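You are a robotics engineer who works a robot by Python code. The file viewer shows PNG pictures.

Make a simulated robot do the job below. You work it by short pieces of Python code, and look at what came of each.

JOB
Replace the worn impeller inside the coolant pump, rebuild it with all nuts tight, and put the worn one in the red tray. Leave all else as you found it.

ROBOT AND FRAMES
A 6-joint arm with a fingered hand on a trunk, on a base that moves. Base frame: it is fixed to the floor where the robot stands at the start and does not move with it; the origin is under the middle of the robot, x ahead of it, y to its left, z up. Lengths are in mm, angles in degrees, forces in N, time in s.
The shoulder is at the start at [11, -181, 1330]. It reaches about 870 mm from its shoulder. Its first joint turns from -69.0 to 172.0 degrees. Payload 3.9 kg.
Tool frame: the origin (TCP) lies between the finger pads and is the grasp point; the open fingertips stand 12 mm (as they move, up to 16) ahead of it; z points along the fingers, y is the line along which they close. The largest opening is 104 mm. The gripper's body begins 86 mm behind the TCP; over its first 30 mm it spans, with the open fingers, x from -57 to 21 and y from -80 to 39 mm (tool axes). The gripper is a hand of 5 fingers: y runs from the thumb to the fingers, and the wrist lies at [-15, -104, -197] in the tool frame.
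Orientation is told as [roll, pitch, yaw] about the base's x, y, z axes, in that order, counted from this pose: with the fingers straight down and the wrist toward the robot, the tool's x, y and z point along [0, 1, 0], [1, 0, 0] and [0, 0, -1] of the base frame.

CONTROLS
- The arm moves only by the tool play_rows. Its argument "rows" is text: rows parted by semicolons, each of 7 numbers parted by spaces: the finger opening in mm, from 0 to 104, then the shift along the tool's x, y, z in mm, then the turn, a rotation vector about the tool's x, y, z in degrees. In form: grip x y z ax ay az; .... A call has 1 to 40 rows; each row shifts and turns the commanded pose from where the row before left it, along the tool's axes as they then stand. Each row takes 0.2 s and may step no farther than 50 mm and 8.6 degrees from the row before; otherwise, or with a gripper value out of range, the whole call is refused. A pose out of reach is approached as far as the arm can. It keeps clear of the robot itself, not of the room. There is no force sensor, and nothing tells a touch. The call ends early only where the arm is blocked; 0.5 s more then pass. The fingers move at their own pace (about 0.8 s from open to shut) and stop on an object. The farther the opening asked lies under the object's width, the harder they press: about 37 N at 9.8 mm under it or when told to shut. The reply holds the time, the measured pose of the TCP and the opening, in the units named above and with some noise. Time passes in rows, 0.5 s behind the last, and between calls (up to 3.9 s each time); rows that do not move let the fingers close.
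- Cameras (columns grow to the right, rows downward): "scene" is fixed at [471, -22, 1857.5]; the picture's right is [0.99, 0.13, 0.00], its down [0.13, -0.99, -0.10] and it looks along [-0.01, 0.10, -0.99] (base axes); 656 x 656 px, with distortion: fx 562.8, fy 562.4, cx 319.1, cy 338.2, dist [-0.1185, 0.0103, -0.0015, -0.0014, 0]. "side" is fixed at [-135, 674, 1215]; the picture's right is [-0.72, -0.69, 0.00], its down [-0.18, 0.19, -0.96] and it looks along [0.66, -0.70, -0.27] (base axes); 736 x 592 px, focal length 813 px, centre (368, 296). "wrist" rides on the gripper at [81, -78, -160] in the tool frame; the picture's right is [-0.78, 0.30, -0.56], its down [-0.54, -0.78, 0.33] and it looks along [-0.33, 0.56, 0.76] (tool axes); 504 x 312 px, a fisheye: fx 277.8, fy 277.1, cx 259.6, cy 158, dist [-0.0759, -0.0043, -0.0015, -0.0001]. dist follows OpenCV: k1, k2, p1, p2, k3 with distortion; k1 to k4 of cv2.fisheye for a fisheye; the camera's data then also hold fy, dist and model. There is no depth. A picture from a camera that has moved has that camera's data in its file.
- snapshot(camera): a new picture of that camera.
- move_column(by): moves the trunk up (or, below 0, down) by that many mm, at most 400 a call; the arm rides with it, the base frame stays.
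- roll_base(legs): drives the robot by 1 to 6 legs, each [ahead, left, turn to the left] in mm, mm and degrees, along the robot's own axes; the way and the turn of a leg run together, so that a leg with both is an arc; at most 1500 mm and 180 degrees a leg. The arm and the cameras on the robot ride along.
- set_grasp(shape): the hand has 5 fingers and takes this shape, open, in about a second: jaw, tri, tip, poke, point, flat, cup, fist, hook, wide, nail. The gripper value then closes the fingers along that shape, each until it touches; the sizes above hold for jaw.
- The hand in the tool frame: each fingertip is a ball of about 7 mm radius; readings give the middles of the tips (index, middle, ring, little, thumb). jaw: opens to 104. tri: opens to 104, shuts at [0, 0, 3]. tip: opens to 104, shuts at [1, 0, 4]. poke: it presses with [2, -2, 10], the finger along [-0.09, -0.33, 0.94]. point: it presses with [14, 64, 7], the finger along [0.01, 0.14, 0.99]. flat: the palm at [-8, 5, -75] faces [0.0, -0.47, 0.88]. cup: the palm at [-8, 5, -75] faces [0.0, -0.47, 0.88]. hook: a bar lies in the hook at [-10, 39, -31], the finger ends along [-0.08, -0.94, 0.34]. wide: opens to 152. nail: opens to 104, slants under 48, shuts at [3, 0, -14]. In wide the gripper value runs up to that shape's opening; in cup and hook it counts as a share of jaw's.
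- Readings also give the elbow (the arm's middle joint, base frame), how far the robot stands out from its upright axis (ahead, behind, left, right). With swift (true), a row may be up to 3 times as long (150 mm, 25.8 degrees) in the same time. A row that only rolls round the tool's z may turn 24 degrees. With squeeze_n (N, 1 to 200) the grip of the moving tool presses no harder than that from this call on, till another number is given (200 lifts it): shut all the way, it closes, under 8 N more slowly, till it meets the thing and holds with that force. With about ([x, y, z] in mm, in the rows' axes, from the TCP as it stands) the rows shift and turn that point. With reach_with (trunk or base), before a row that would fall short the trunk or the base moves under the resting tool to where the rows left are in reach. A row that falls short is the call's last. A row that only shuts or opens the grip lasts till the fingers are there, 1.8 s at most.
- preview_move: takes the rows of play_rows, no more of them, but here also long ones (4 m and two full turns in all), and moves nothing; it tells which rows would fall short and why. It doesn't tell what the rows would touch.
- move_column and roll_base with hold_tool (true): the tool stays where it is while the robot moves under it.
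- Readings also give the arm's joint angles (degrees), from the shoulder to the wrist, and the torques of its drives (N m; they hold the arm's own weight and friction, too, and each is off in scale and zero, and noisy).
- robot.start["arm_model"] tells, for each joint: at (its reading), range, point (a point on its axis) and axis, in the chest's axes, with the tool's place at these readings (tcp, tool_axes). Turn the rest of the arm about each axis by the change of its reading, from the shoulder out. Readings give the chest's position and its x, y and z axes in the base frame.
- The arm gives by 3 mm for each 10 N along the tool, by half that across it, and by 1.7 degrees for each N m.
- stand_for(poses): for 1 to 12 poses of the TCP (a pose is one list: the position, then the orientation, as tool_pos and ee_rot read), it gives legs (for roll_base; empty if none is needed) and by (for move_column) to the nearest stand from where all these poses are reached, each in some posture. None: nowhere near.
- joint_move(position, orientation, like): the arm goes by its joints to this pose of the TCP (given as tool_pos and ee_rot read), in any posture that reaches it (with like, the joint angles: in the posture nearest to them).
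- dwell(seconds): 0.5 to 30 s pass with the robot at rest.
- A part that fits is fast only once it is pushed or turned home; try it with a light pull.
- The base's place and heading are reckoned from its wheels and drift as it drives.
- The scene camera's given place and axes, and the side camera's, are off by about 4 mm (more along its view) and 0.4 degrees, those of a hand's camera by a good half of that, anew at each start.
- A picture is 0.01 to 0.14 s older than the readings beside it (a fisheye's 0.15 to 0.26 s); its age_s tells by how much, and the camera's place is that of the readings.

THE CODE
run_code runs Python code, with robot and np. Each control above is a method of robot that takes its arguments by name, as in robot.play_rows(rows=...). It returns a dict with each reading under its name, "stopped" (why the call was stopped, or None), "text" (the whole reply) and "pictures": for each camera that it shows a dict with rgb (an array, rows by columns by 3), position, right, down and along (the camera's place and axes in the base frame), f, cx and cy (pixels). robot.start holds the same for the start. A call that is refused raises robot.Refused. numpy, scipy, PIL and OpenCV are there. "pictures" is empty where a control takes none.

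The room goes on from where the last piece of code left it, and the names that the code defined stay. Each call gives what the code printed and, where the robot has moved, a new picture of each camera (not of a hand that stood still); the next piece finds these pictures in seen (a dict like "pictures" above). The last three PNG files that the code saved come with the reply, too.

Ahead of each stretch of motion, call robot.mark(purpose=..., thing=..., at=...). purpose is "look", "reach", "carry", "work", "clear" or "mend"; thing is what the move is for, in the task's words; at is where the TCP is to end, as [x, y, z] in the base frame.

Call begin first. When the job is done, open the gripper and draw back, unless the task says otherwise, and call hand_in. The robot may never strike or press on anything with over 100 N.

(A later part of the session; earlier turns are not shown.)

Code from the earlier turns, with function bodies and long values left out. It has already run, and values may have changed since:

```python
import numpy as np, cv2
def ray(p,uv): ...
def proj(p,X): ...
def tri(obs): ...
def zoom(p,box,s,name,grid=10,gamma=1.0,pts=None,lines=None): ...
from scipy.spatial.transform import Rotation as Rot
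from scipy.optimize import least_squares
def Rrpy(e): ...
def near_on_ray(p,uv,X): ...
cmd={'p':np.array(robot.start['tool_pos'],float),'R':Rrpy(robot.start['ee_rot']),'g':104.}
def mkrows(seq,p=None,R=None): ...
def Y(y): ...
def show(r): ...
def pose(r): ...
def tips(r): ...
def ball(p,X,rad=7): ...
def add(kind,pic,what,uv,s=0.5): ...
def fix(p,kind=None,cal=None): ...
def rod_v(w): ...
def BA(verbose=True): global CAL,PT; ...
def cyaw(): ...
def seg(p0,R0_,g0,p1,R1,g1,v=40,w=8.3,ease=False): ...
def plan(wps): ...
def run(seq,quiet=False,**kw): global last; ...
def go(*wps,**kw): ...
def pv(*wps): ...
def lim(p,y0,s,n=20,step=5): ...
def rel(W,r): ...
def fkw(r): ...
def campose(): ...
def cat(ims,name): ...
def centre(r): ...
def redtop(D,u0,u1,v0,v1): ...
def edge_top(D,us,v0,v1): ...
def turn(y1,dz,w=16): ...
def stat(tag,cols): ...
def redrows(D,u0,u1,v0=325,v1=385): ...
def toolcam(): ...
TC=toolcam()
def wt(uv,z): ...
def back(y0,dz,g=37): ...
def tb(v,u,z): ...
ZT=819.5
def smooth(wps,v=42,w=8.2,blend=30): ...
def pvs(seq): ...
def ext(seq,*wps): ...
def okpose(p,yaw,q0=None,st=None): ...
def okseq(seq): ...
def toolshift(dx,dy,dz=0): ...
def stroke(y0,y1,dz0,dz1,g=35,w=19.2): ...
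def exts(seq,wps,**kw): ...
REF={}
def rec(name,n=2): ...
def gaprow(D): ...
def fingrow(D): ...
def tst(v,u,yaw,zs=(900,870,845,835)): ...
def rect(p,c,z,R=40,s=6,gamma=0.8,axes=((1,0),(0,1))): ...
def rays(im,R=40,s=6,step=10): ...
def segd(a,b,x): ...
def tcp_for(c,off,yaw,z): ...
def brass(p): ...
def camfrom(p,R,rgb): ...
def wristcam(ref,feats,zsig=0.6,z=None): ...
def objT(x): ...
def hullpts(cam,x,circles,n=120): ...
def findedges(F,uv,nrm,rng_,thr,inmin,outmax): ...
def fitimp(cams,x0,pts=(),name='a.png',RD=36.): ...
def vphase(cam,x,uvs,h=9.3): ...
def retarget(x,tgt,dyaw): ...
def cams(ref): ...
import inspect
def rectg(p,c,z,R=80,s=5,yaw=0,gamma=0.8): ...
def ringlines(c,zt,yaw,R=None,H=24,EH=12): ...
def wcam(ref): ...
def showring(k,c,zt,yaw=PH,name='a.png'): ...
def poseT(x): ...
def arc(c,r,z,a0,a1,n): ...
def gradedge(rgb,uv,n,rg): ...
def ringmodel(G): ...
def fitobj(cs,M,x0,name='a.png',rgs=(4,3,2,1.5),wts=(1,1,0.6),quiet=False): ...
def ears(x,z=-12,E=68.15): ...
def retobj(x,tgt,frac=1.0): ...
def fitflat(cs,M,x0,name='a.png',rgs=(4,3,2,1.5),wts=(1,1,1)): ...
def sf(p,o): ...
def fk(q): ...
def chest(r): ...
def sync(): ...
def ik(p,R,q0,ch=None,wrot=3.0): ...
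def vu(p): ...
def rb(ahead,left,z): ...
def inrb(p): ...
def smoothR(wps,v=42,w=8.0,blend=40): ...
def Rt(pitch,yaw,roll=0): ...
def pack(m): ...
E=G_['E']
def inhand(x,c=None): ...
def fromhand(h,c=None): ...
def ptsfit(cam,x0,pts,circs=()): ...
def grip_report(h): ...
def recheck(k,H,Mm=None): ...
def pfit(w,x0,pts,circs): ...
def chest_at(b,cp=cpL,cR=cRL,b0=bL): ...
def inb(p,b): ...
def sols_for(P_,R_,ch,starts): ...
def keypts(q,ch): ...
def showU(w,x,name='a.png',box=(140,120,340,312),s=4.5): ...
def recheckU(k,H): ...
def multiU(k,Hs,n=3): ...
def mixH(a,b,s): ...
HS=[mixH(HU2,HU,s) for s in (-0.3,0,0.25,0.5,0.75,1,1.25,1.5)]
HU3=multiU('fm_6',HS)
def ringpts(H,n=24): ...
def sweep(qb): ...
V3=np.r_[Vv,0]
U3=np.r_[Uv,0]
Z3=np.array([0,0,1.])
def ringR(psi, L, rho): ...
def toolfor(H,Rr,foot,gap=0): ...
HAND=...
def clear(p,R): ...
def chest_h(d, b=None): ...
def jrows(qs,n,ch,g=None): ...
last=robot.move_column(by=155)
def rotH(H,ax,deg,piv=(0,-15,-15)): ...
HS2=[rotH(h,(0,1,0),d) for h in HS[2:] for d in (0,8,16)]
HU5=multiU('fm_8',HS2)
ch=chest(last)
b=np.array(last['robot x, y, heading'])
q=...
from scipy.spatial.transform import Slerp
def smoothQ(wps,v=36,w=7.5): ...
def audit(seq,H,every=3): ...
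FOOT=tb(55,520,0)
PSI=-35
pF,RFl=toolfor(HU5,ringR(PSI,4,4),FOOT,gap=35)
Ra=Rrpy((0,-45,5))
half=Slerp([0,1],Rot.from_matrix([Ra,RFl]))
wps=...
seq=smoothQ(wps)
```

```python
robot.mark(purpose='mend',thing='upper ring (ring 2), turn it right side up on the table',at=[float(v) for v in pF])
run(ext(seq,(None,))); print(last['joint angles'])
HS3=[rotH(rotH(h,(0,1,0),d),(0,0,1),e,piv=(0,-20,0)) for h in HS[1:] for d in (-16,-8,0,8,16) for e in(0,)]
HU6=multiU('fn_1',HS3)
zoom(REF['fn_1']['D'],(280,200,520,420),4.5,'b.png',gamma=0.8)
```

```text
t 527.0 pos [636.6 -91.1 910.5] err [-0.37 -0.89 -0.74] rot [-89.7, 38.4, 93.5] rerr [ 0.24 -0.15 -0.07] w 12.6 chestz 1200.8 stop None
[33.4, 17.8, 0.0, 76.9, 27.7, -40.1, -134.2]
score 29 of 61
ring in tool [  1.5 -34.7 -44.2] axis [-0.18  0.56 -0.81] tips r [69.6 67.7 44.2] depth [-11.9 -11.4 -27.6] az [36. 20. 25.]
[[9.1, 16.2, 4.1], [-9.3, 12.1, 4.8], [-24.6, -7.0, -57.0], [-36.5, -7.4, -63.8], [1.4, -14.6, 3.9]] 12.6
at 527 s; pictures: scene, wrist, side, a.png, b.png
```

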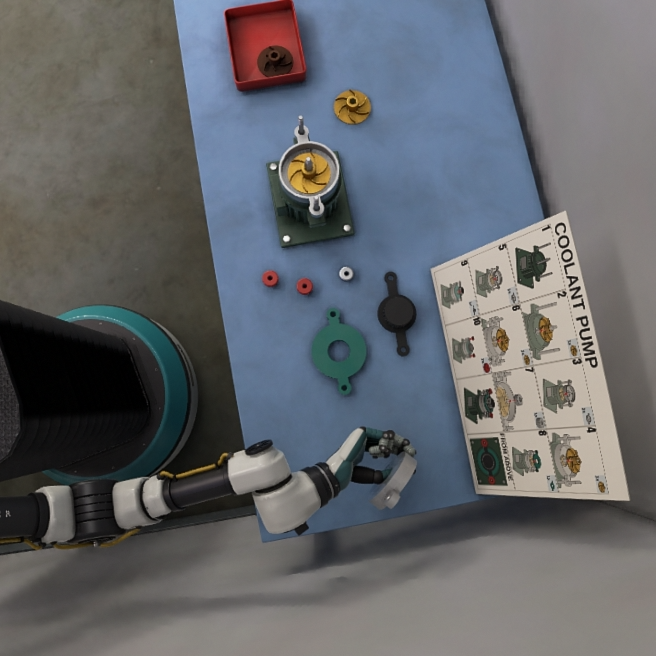

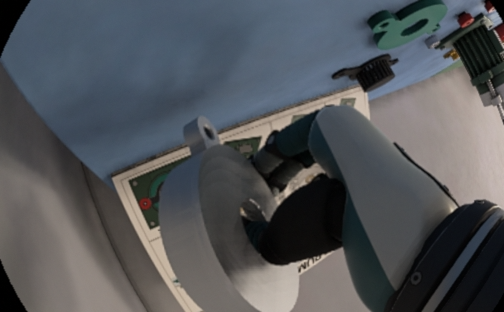

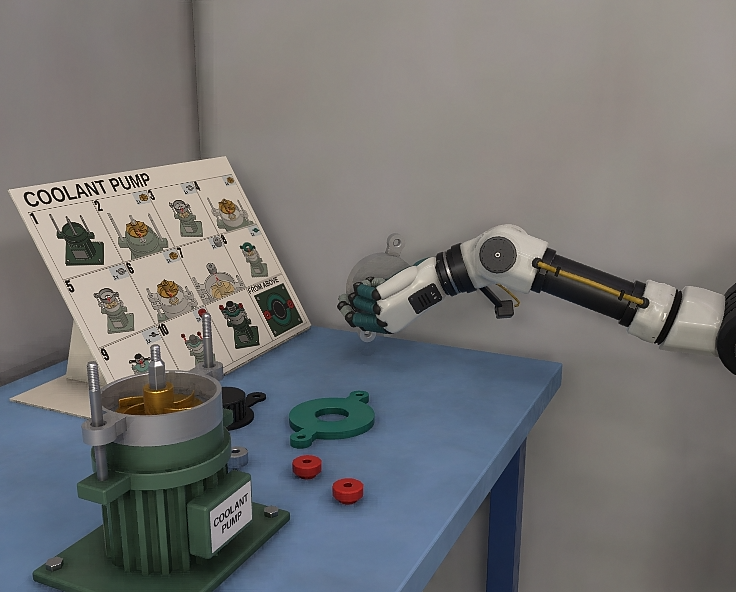

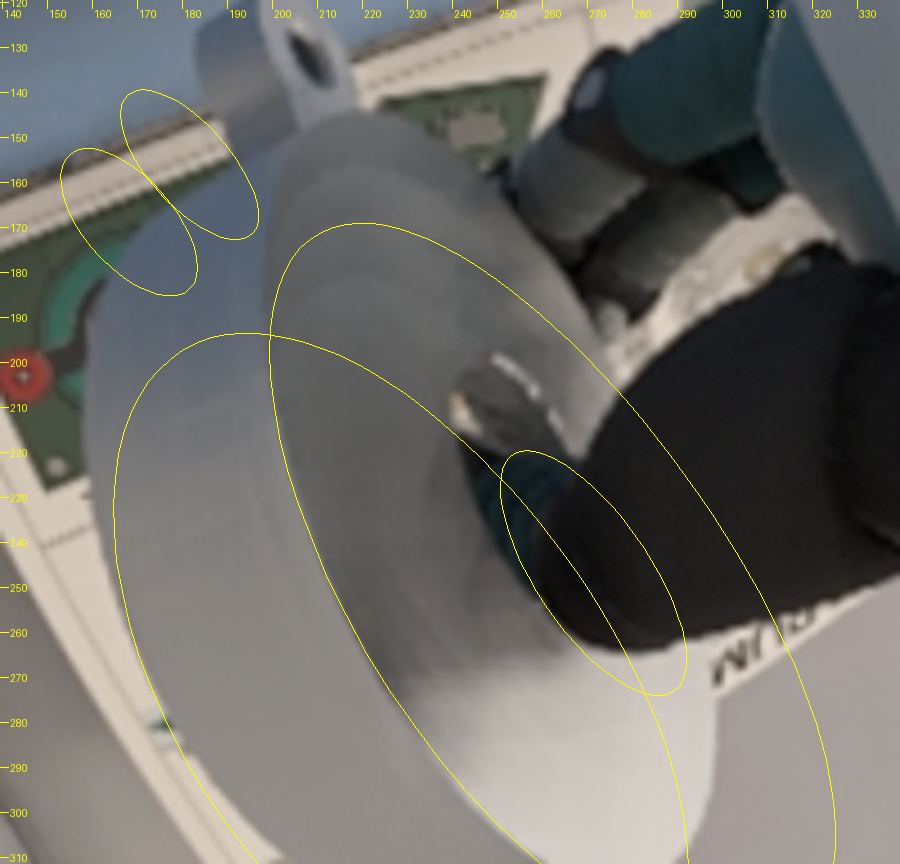

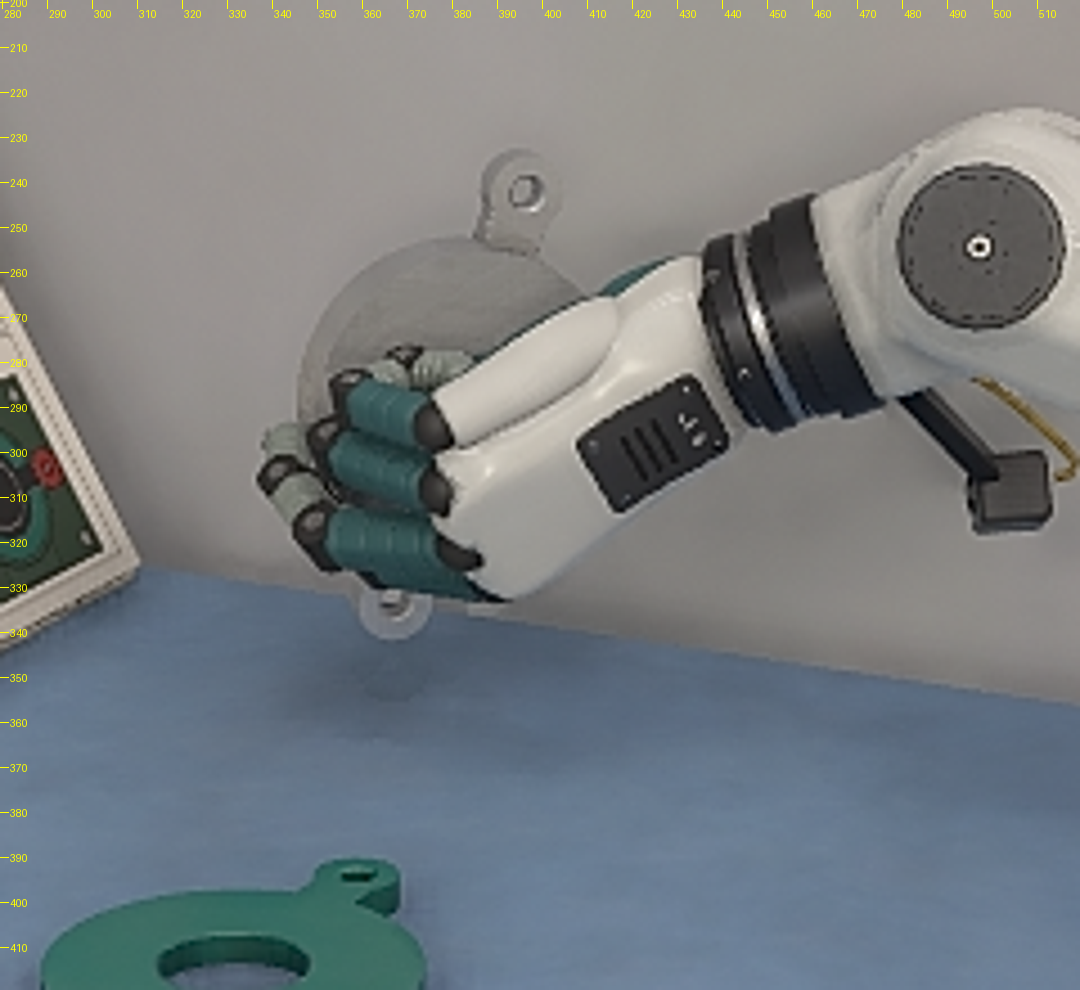

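```python
d,s,w=cams(REF['fn_1'])
H0=rotH(HU5,(0,1,0),6); x0=fromhand((H0[0]+[5,10,0],H0[1]))
# in-hand pose from the wrist camera, solved in the tool frame
def hfit(H0,pts,circs,cam=None):
    cam=TC if cam is None else cam
    def HH(y): return (H0[0]+y[:3],Rot.from_rotvec(np.radians(y[3:6])).as_matrix()@H0[1])
    def res(y):
        c0,R=HH(y); o=[proj(cam,c0+R@np.array(l,float))-uv for l,uv in pts]
        for (cx_,r_,z_),uvs in circs:
            L=proj(cam,c0+arc(cx_,r_,z_,0,360,1441)[0]@R.T); o.append([np.linalg.norm(L-u,axis=1).min() for u in np.array(uvs,float)])
        return np.concatenate(o)
    s_=least_squares(res,np.zeros(6)+0.01,diff_step=None,x_scale=1.0); print(np.round(s_.fun,1)); return HH(s_.x)
HU6=hfit((H0[0]+[5,10,0],H0[1]),[((0,E,-12),(209,132.5))],[(((0,0),49.8,0),[(198,190),(202,160),(216,144),(240,153),(270,192),(299,282),(212,245),(240,290)]),(((0,0),49.8,-24),[(158,215),(165,172),(163,250),(180,292)]),(((0,0),16.8,0),[(239.5,208),(248,198.5)])])
grip_report(HU6)
def world(H,c=None): c=cmd if c is None else c; return c['p']+c['R']@H[0],c['R']@H[1]
def state(H):
    c0,R=world(H); P=cmd['p']+ringpts(H,48)@cmd['R'].T; i=P[:,2].argmin(); n=R[:,2]
    print('centre',vu(c0),'lean %.1f'%np.degrees(np.arcsin(-n[2])),'plate faces',round(np.degrees(np.arctan2(-n@U3,n@V3))),'ear dir (V,U,z)',np.round([R[:,1]@V3,R[:,1]@U3,R[2,1]],2),'foot',vu(P[i]),'gap %.1f'%(P[i,2]-ZT))
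state(HU6)
c0,R=world(HU6); L=[arc((0,0),49.8,0,0,360,90)[0],arc((0,0),49.8,-24,0,360,90)[0],arc((0,0),16.8,0,0,360,60)[0]]+[arc((0,k*E),11.6,z,0,360,40)[0] for k in(1,-1) for z in(-12,-24)]
OFF=np.array([0,-12,0.])
cat([zoom(w,(140,110,320,312),3,None,gamma=0.7,lines=[proj(w,c0+l@R.T) for l in L]),zoom(d,(325,225,440,350),5,None,lines=[proj(d,OFF+c0+l@R.T) for l in L]),zoom(s,(350,420,430,520),6,None,lines=[proj(s,OFF+c0+l@R.T) for l in L])],'a.png')
```

```text
[ 0.2 -0.4  0.6  1.5  1.2  0.5  0.7  0.3  0.5  1.6  1.7  1.4  0.5  2.6  1.9  0.8]
ring in tool [ 10.3 -27.7 -40. ] axis [-0.35  0.45 -0.82] tips r [60.1 61.9 38. ] depth [-15.9 -11.9 -26.9] az [47. 29. 23.]
centre [ 32. 505. 921.] lean 0.1 plate faces 130 ear dir (V,U,z) [ 0.27 -0.22 -0.94] foot [ 61. 497. 846.] gap 26.1
at 527 s; pictures: a.png
```

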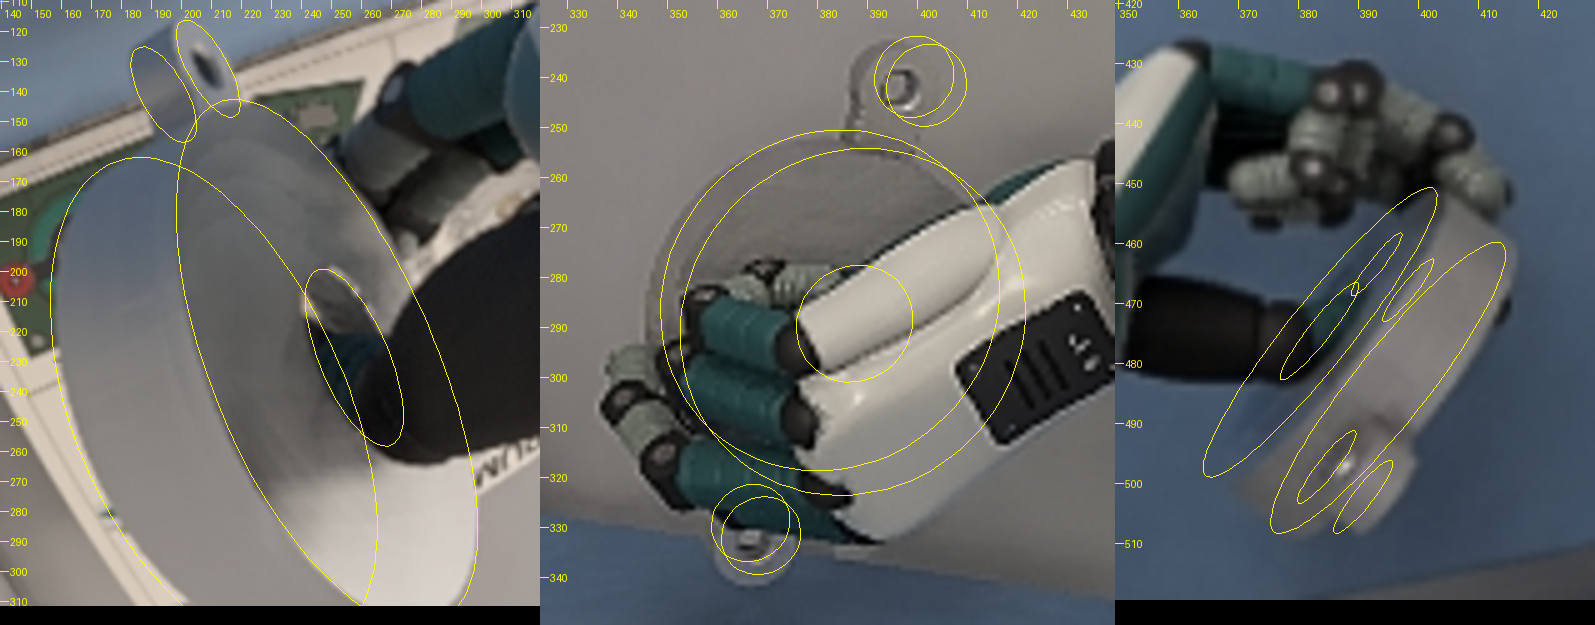

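```python
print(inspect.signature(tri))
for tp in ([15,35,-80],[20,45,-70],[10,40,-95]):
    P_=cmd['p']+cmd['R']@tp+OFF+[4,0,0]; r=ray(d,(390,333)); t=((P_-d['position'])[:2]@r[:2])/(r[:2]@r[:2]); print(tp,np.round(P_),proj(d,P_).round(),'ray z there',(d['position']+t*r)[2]-ZT)
r=ray(d,(367,341.3)); P_=np.array(tb(61,497,0))+OFF; t=((P_-d['position'])[:2]@r[:2])/(r[:2]@r[:2]); print('foot',(d['position']+t*r)[2]-ZT)
p=cmd['p'].copy()
go((p-[0,0,18],None,None,6),(p-[0,0,29],None,None,3),(None,),(None,))
rec('fn_2',3); d,s,w=cams(REF['fn_2']); print(last['joint torques'],last['fingertips'])
cat([zoom(w,(140,100,320,312),3,None,gamma=0.7),zoom(d,(325,240,440,375),5,None),zoom(s,(350,420,430,520),6,None)],'a.png')
```

```text
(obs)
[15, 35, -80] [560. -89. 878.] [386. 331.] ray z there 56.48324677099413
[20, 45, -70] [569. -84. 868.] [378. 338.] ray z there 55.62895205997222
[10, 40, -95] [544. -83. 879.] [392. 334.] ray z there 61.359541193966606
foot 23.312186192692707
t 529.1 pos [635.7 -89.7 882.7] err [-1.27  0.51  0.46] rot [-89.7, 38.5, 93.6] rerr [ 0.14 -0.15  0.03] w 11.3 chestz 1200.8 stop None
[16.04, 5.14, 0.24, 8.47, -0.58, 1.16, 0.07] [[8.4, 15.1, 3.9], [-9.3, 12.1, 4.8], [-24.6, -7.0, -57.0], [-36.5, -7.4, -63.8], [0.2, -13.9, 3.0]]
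at 529 s; pictures: scene, wrist, side, a.png
```

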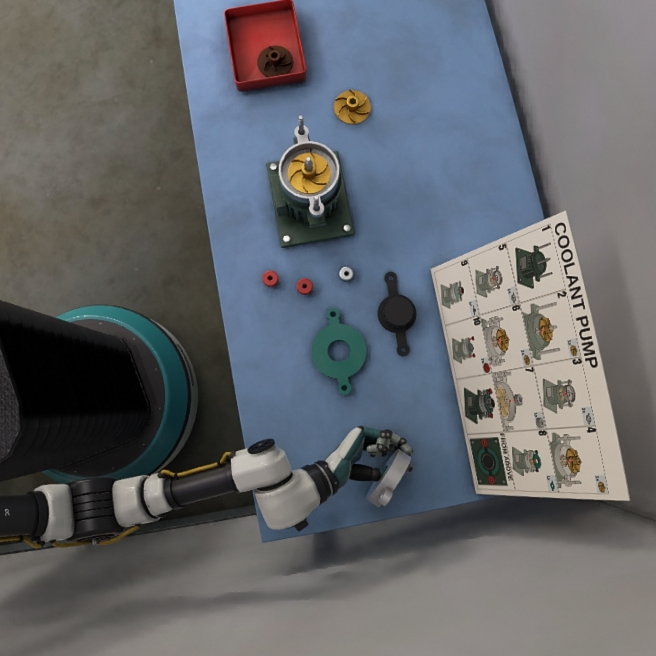

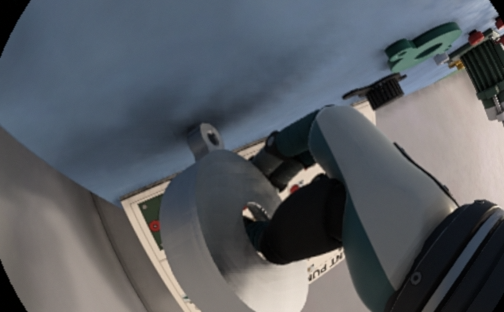

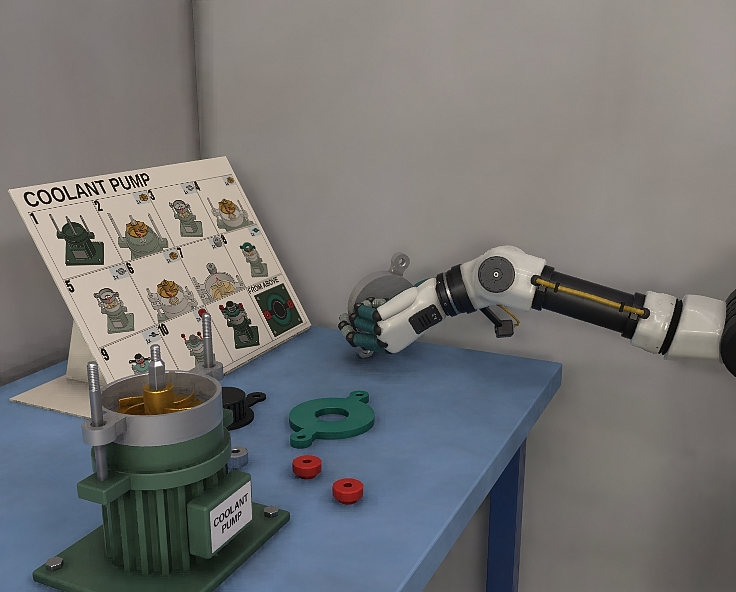

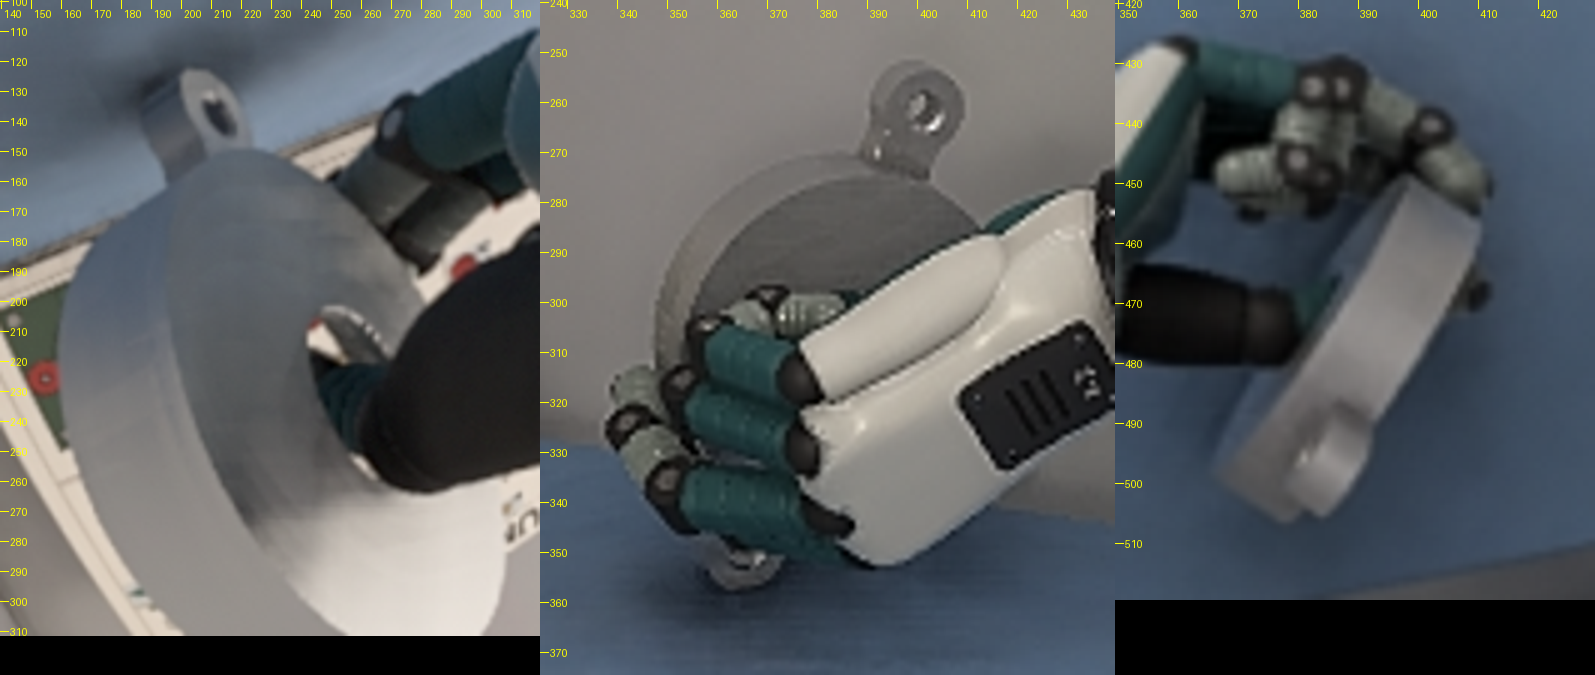

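```python
HU7=hfit(HU6,[((0,E,-12),(211.5,136.5))],[(((0,0),49.8,0),[(195.5,190),(200,160),(218,149),(245,158),(272,188),(308,282),(206,240),(232,286)]),(((0,0),49.8,-24),[(159.5,215),(166,180),(163,250),(184,298)]),(((0,0),16.8,0),[(241.5,210),(248,201.5)])])
grip_report(HU7); state(HU7)
c0,R=world(HU7); nb=R[:,2].copy(); nb[2]=0; nb/=np.linalg.norm(nb); print(nb@V3,nb@U3)
p=cmd['p'].copy()
go((p+12*nb-[0,0,4],None,None,4),(p+24*nb-[0,0,10],None,None,4),(None,),(None,))
rec('fn_3',3); d,s,w=cams(REF['fn_3']); print(last['joint torques'],last['fingertips'])
cat([zoom(w,(140,100,330,312),3,None,gamma=0.7),zoom(d,(325,240,450,385),4.5,None),zoom(s,(340,410,420,510),6,None)],'a.png')
```

```text
[-0.4  0.4  0.4  0.2  1.7  0.4  0.1  0.6  0.1  0.6  2.1  1.2  0.7  2.5  1.8  0.9]
ring in tool [  8.3 -28.3 -41.1] axis [-0.28  0.45 -0.85] tips r [59.6 61.6 37.2] depth [-19.  -16.2 -28.9] az [49. 33. 28.]
centre [ 31. 504. 894.] lean 3.3 plate faces 133 ear dir (V,U,z) [ 0.3  -0.2  -0.93] foot [ 63. 497. 820.] gap 0.1
-0.6862205897694285 -0.7273934988549854
t 531.2 pos [617.1 -78.3 872.6] err [1.31 0.61 0.36] rot [-89.7, 38.4, 93.6] rerr [ 0.24 -0.15  0.03] w 10.5 chestz 1200.8 stop None
[15.47, 4.43, 0.2, 8.92, -0.76, 1.1, 0.07] [[8.0, 13.5, 4.3], [-9.3, 12.1, 4.8], [-24.6, -7.0, -57.0], [-36.5, -7.4, -63.8], [0.2, -13.9, 3.0]]
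at 531 s; pictures: scene, wrist, side, a.png
```

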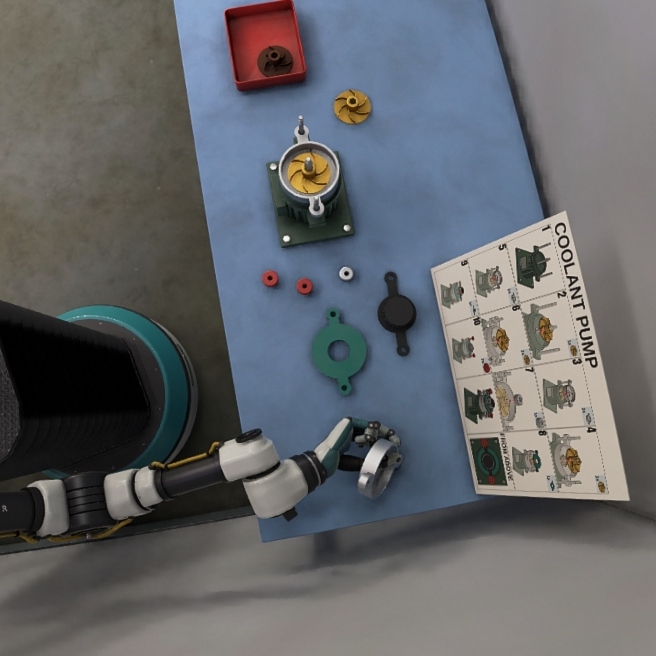

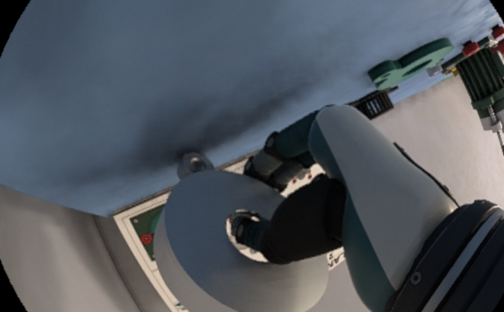

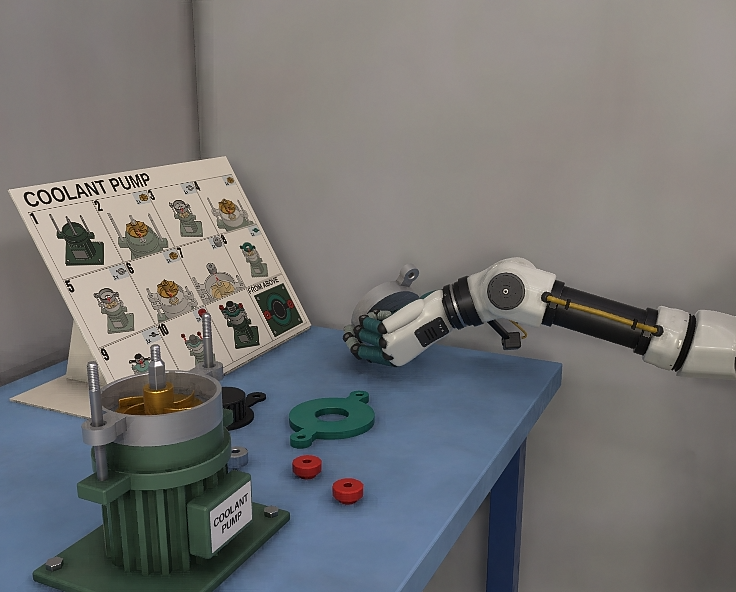

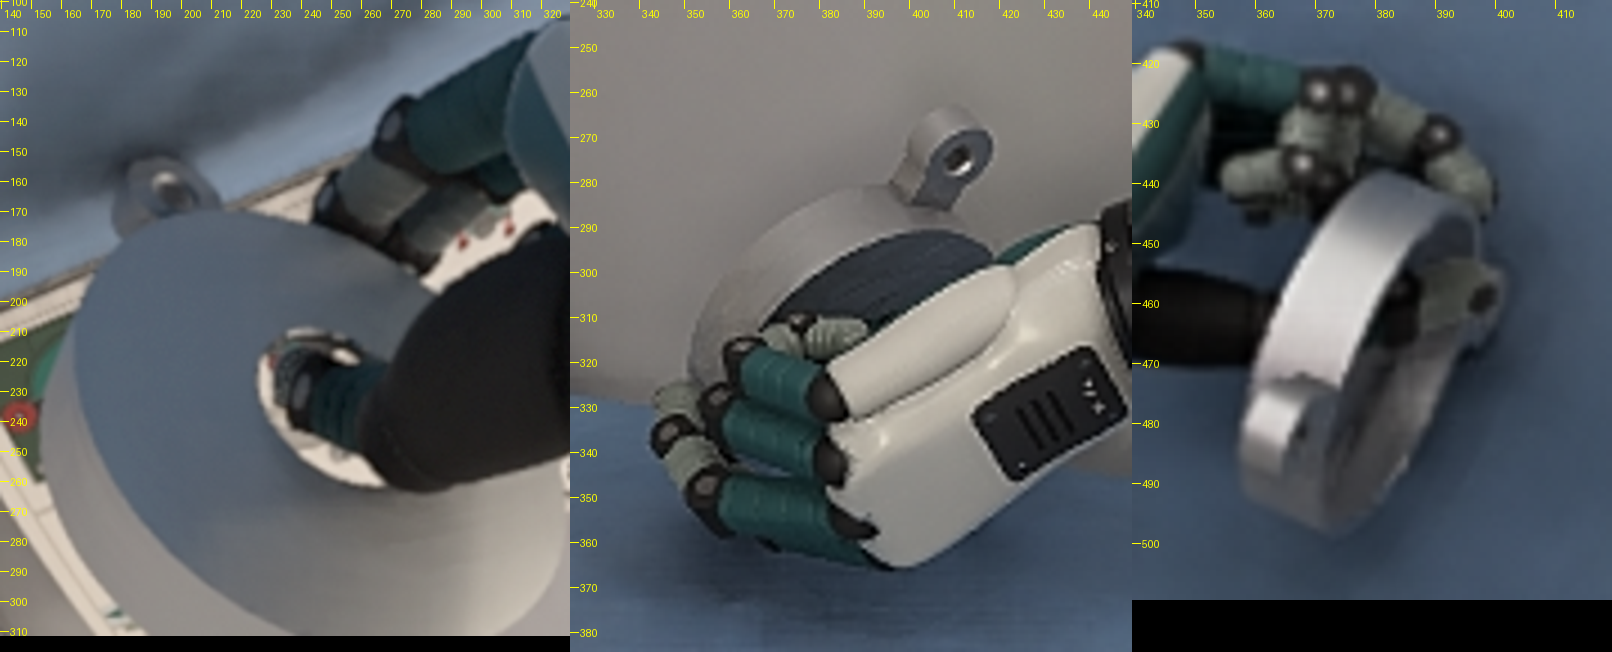

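```python
HU8=hfit(rotH(HU7,(0.6,-0.8,0),-25,piv=(8,-28,-41)),[((0,E,-12),(195,163.5))],[(((0,0),49.8,0),[(164,215),(172,188),(190,173),(212,169),(245,175),(275,190),(172,255),(200,291),(229,309),(329,285),(318,306)]),(((0,0),49.8,-24),[(152.5,240),(158,270),(185,305)]),(((0,0),16.8,0),[(225.2,225),(238,208.5),(235,248),(255,261)])])
grip_report(HU8); state(HU8)
def showall(k,H,OFF=np.array([4,-12,0.]),name='a.png',db=(325,240,450,385),sb=(340,410,420,510)):
    d,s,w=cams(REF[k]); c0,R=world(H,REF[k]['cmd']); L=[arc((0,0),49.8,0,0,360,90)[0],arc((0,0),49.8,-24,0,360,90)[0],arc((0,0),16.8,0,0,360,60)[0]]+[arc((0,k_*E),11.6,z,0,360,40)[0] for k_ in(1,-1) for z in(-12,-24)]
    cat([zoom(w,(140,100,330,312),3,None,gamma=0.7,lines=[proj(w,c0+l@R.T) for l in L]),zoom(d,db,4.5,None,lines=[proj(d,OFF+c0+l@R.T) for l in L]),zoom(s,sb,6,None,lines=[proj(s,OFF+c0+l@R.T) for l in L])],name)
showall('fn_3',HU8); print('down in tool',-cmd['R'][2],'tool z heading',np.degrees(np.arctan2(-cmd['R'][:,2]@U3,cmd['R'][:,2]@V3)),vu(cmd['p']))
```

```text
[-0.  -0.2  1.1  0.2  1.1  0.4  0.6  1.3  0.3  0.6  0.3  0.7  2.1  0.2  0.9  3.3  1.4  2.5  1.5  1.7]
ring in tool [  9.5 -30.6 -37.8] axis [ 0.18  0.46 -0.87] tips r [58.7 59.7 34.1] depth [-16.5 -20.8 -29.5] az [55. 39. 47.]
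centre [ 18. 490. 884.] lean 25.2 plate faces 149 ear dir (V,U,z) [ 0.49 -0.02 -0.87] foot [ 66. 494. 820.] gap 0.1
down in tool [0.78 0.62 0.01] tool z heading -15.191816724008238 [ 62. 471. 872.]
at 531 s; pictures: a.png
```

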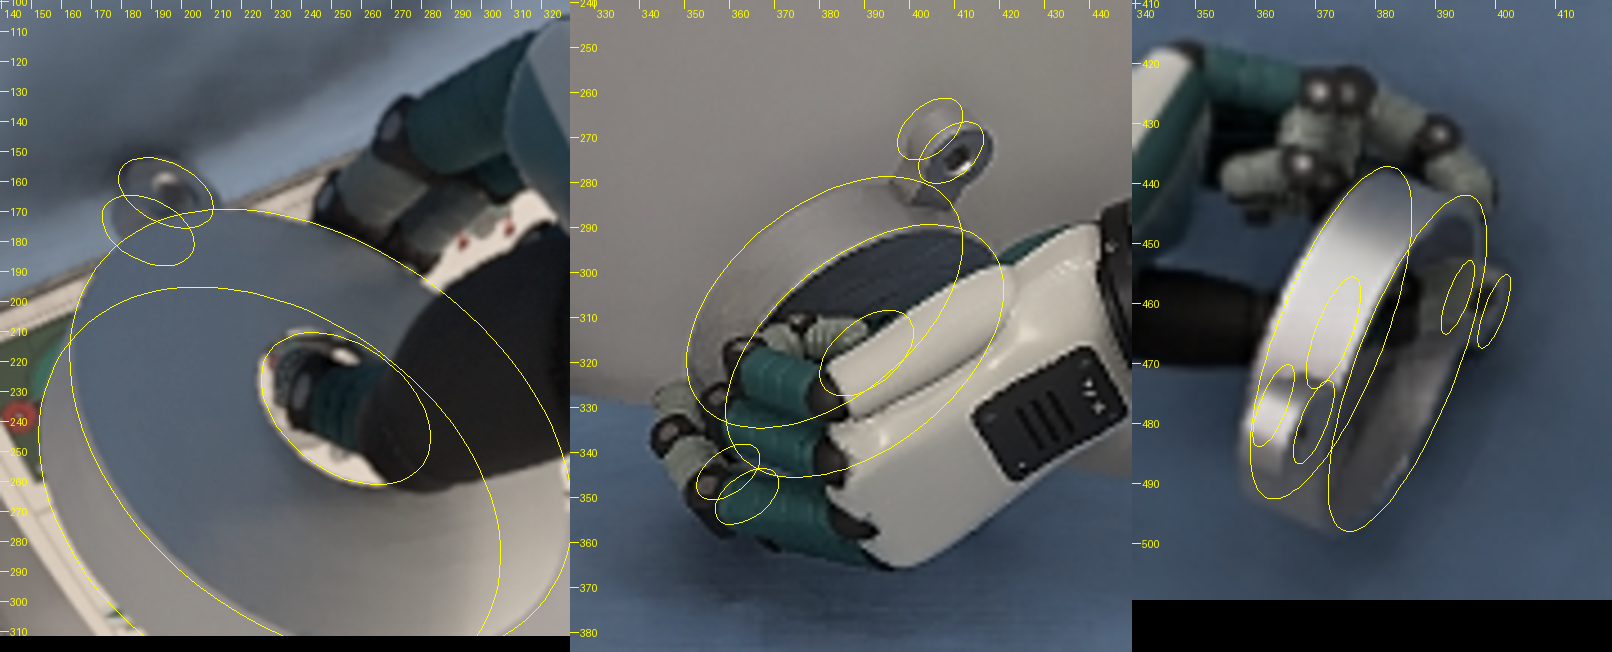

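```python
def toolR(psi,tau,roll):
    # tool z heads psi from V (left +), tilted down by tau; roll: angle of 'down' from tool x toward tool y
    zh=np.cos(np.radians(psi))*V3-np.sin(np.radians(psi))*U3; z=zh*np.cos(np.radians(tau))-Z3*np.sin(np.radians(tau)); dn=-Z3*np.cos(np.radians(tau))-zh*np.sin(np.radians(tau)); sd=np.cross(z,dn)
    r=np.radians(roll); x=np.cos(r)*dn-np.sin(r)*sd; return np.c_[x,np.cross(z,x),z]
print(np.round(toolR(-15.2,0.5,38.4)-cmd['R'],2))
HC=np.array([9,-26,-38.])
def at_hole(c,R,hc=HC): return np.array(c)-R@hc
R1=toolR(-12,8,25); R2=toolR(-8,24,2)
wps=[(at_hole(tb(42,485,ZT+85),toolR(-15,1,38)),toolR(-15,1,38)),(at_hole(tb(58,476,ZT+87),R1),R1),(at_hole(tb(72,468,ZT+78),R2),R2)]
seq=smoothQ(wps,v=14,w=5); audit(seq,HU7)
p_end=at_hole(tb(72,468,ZT+49.8),R2); print('clear when down',clear(p_end,R2))
if pvs(seq):
    run(ext(seq,(None,))); rec('fn_4',3); d,s,w=cams(REF['fn_4']); print(last['joint angles'],last['fingertips'])
    cat([zoom(w,(130,90,330,312),3,None,gamma=0.7),zoom(d,(300,240,440,385),4.5,None),zoom(s,(350,400,440,500),6,None)],'a.png')
```

```text
[[-0. -0. -0.]
 [ 0.  0. -0.]
 [-0.  0. -0.]]
0 [ 67. 472. 878.] [31, 15, 0, 76, 26, -36, -135] 0.0 gaps [  0.  18.  82. 100. 202.] elbow u 464.0 cam r 657
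3 [ 90. 467. 896.] [36, 16, 0, 71, 31, -39, -135] 0.0 gaps [ 14.  34. 104. 126. 187.] elbow u 462.0 cam r 677
6 [102. 456. 898.] [40, 18, 0, 67, 44, -41, -133] 0.0 gaps [ 14.  34. 110. 144. 182.] elbow u 469.0 cam r 683
9 [110. 450. 895.] [44, 19, 0, 62, 51, -43, -127] 0.0 gaps [ 14.  36. 116. 156. 180.] elbow u 472.0 cam r 682
12 [113. 447. 889.] [47, 20, 0, 57, 59, -44, -123] 0.0 gaps [ 14.  36. 112. 160. 182.] elbow u 476.0 cam r 681
worst 0 steps 14.4 4.5
clear when down (np.float64(25.302041364186607), np.float64(35.34454441177547), np.float64(138.869678640997))
13 every row is in reach
t 534.5 pos [657.  -40.5 888.7] err [ 0.05 -0.83 -0.73] rot [-65.9, 1.7, 101.5] rerr [0.11 0.11 0.11] w 10.6 chestz 1200.8 stop None
[47.0, 20.0, 0.0, 57.9, 58.4, -44.8, -122.3] [[8.9, 13.8, 3.9], [-9.1, 10.9, 4.5], [-24.6, -7.0, -57.0], [-36.5, -7.4, -63.8], [0.6, -14.2, 3.2]]
at 534 s; pictures: scene, wrist, side, a.png
```

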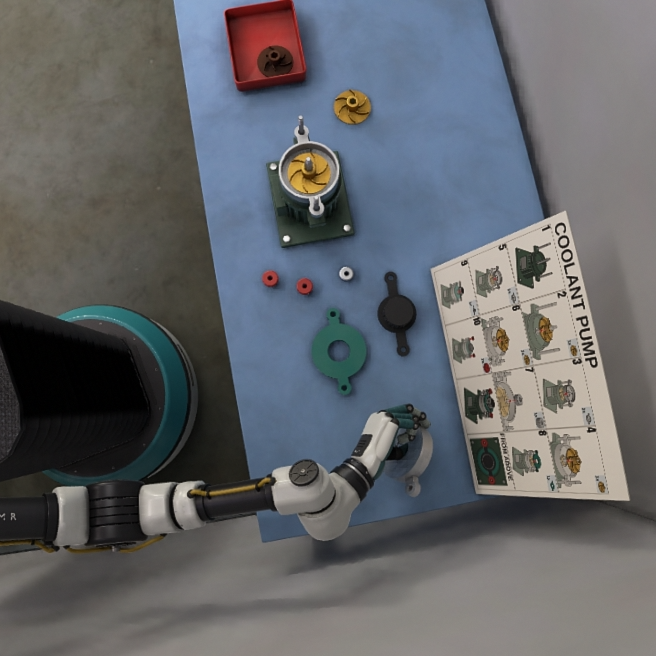

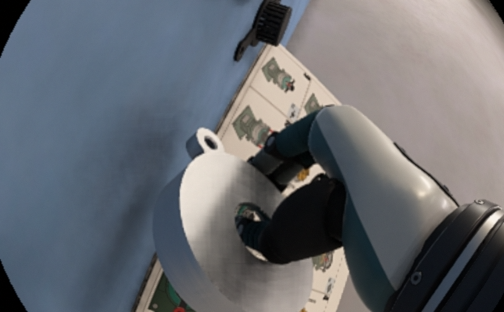

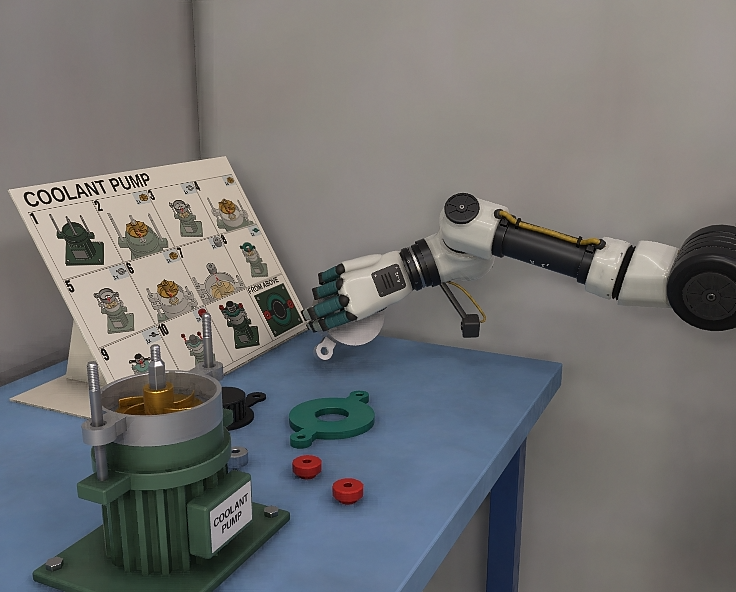

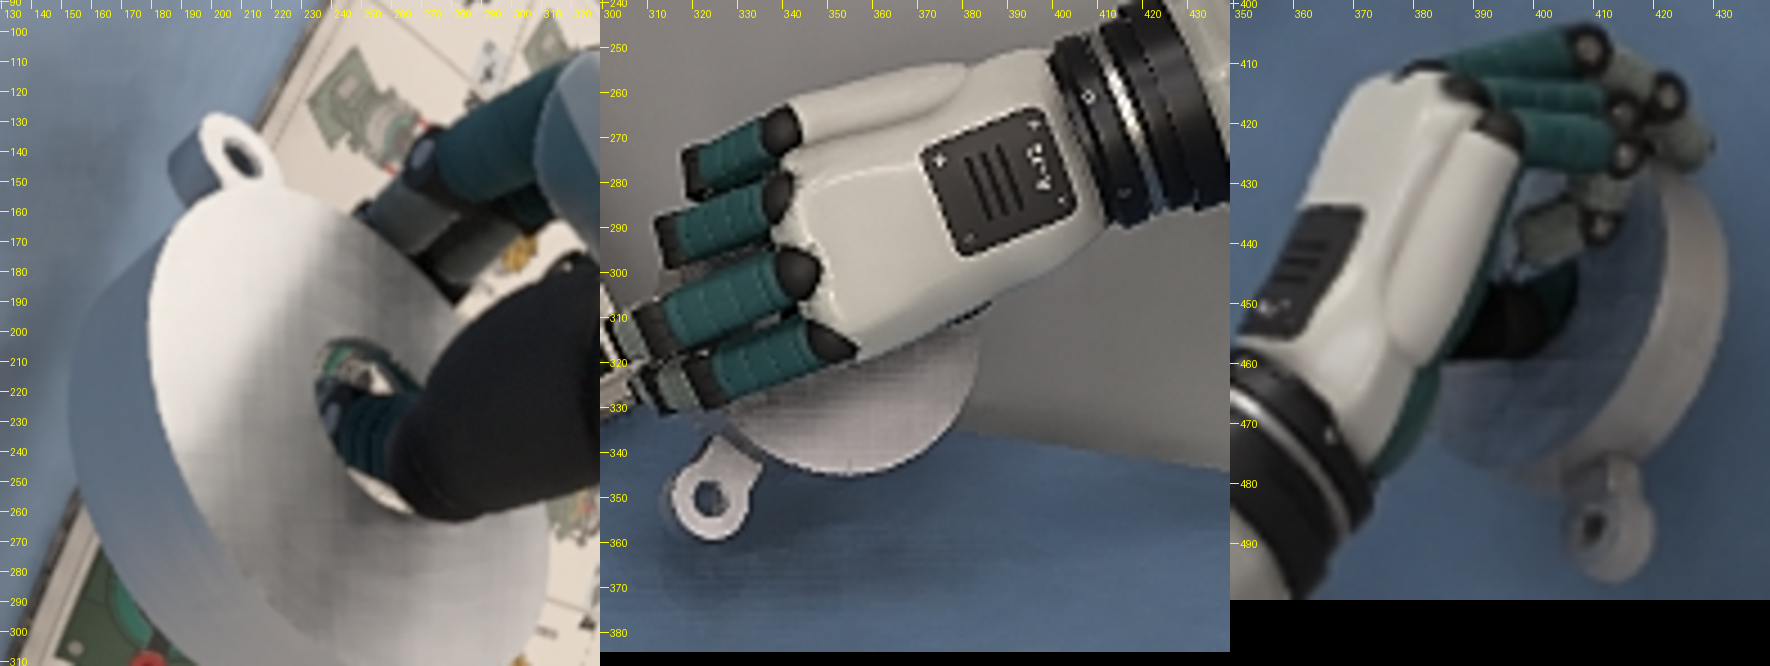

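```python
HU9=hfit(mixH(HU7,HU8,0.3),[((0,E,-12),(210,141.7))],[(((0,0),49.8,0),[(179,195),(186,165),(205,152),(235,156),(262,175),(280,191),(186,240),(205,275),(232,302),(313,280),(303,308)]),(((0,0),49.8,-24),[(152.5,225),(160,190),(156,262),(178,305)]),(((0,0),16.8,0),[(234.3,218),(245,202.5),(262,211),(242,245),(264,260)])])
grip_report(HU9); state(HU9); showall('fn_4',HU9,db=(300,240,440,385),sb=(350,400,440,500))
def parts(H,c=None):
    c0,R=world(H,c); rim=np.vstack([arc((0,0),49.8,z,0,360,90)[0] for z in(0,-24)])@R.T+c0; ear=np.vstack([arc((0,E),11.6,z,0,360,40)[0] for z in(-12,-24)])@R.T+c0
    i,j=rim[:,2].argmin(),ear[:,2].argmin(); print('rim low',vu(rim[i]),round(rim[i,2]-ZT,1),'ear low',vu(ear[j]),round(ear[j,2]-ZT,1)); return rim[i],ear[j]
parts(HU9);
```

```text
[-0.1  0.   0.8  0.8  0.1  0.1  0.5  1.8  0.1  0.8  2.2  0.3  0.9  2.7  0.4  0.6  4.6  0.5  0.6  0.1  2.2  0.3]
ring in tool [ 10.4 -29.6 -40.8] axis [-0.15  0.42 -0.9 ] tips r [58.4 60.3 35.7] depth [-21.6 -20.7 -31.5] az [53. 36. 34.]
centre [ 68. 471. 897.] lean -29.0 plate faces 143 ear dir (V,U,z) [ 0.15 -0.77 -0.62] foot [ 91. 428. 833.] gap 13.5
rim low [ 67. 468. 842.] 22.8 ear low [ 90. 429. 833.] 13.9
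at 534 s; pictures: a.png
```

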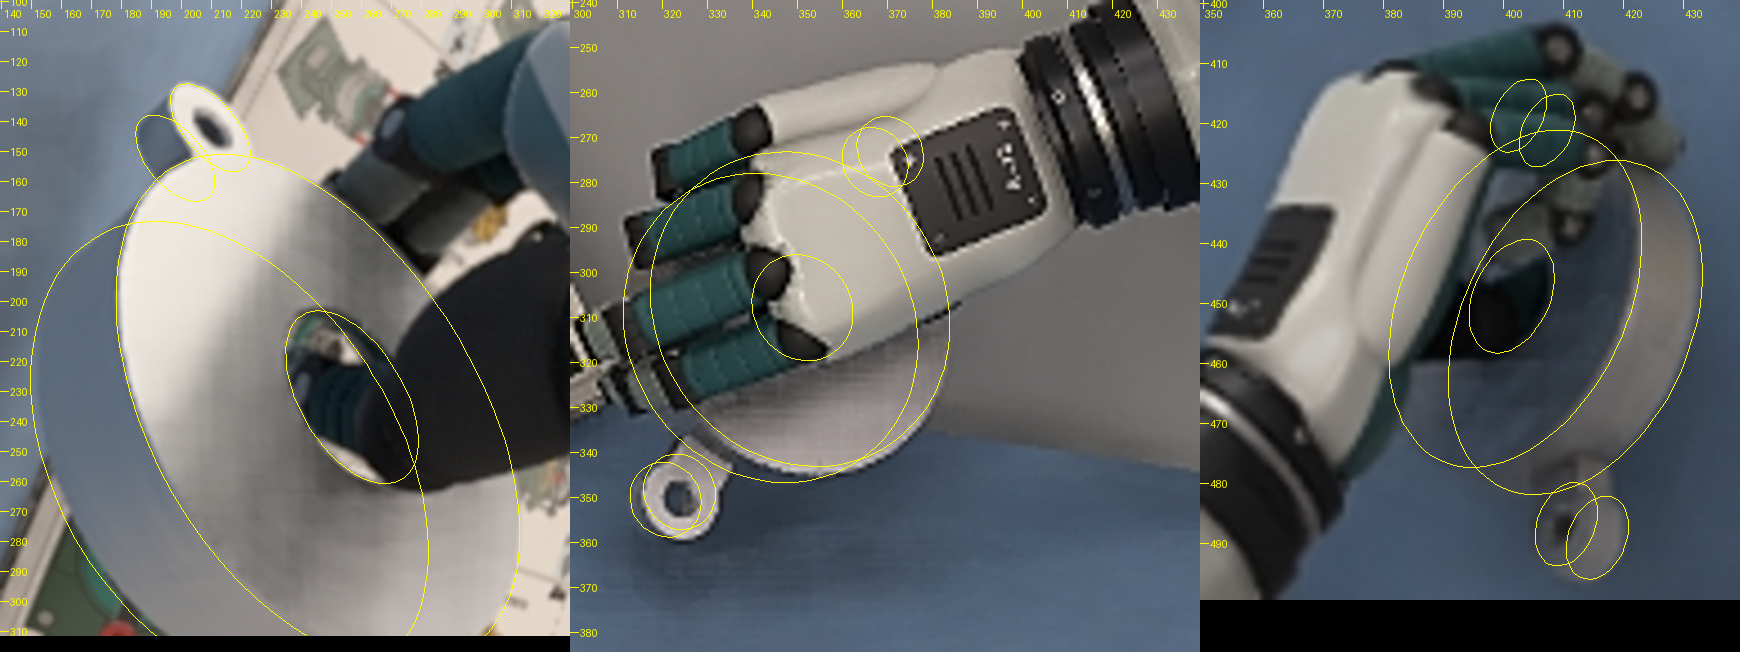

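```python
c0,R=world(HU9); nb=R[:,2].copy(); nb[2]=0; nb/=np.linalg.norm(nb); p=cmd['p'].copy()
go((p-[0,0,14],None,None,7),(p-[0,0,26],None,None,3),(p+13*nb-[0,0,28],None,None,3.3),(p+25*nb-[0,0,33],None,None,3.3),(None,),(None,))
rec('fn_5',3); d,s,w=cams(REF['fn_5']); print(last['joint torques'],last['fingertips'])
cat([zoom(w,(130,90,330,312),3,None,gamma=0.7),zoom(d,(300,260,440,400),4.5,None),zoom(s,(340,390,430,490),6,None)],'a.png')
```

```text
t 537.7 pos [631.  -32.2 854.4] err [-2.25 -0.47 -2.03] rot [-65.8, 1.8, 101.6] rerr [-0.01  0.19  0.21] w 12.1 chestz 1200.8 stop None
[18.57, 5.27, 0.51, 8.03, 0.04, 0.88, 0.0] [[9.0, 15.3, 3.5], [-9.1, 10.9, 4.5], [-24.6, -7.0, -57.0], [-36.5, -7.4, -63.8], [0.6, -14.2, 3.2]]
at 538 s; pictures: scene, wrist, side, a.png
```

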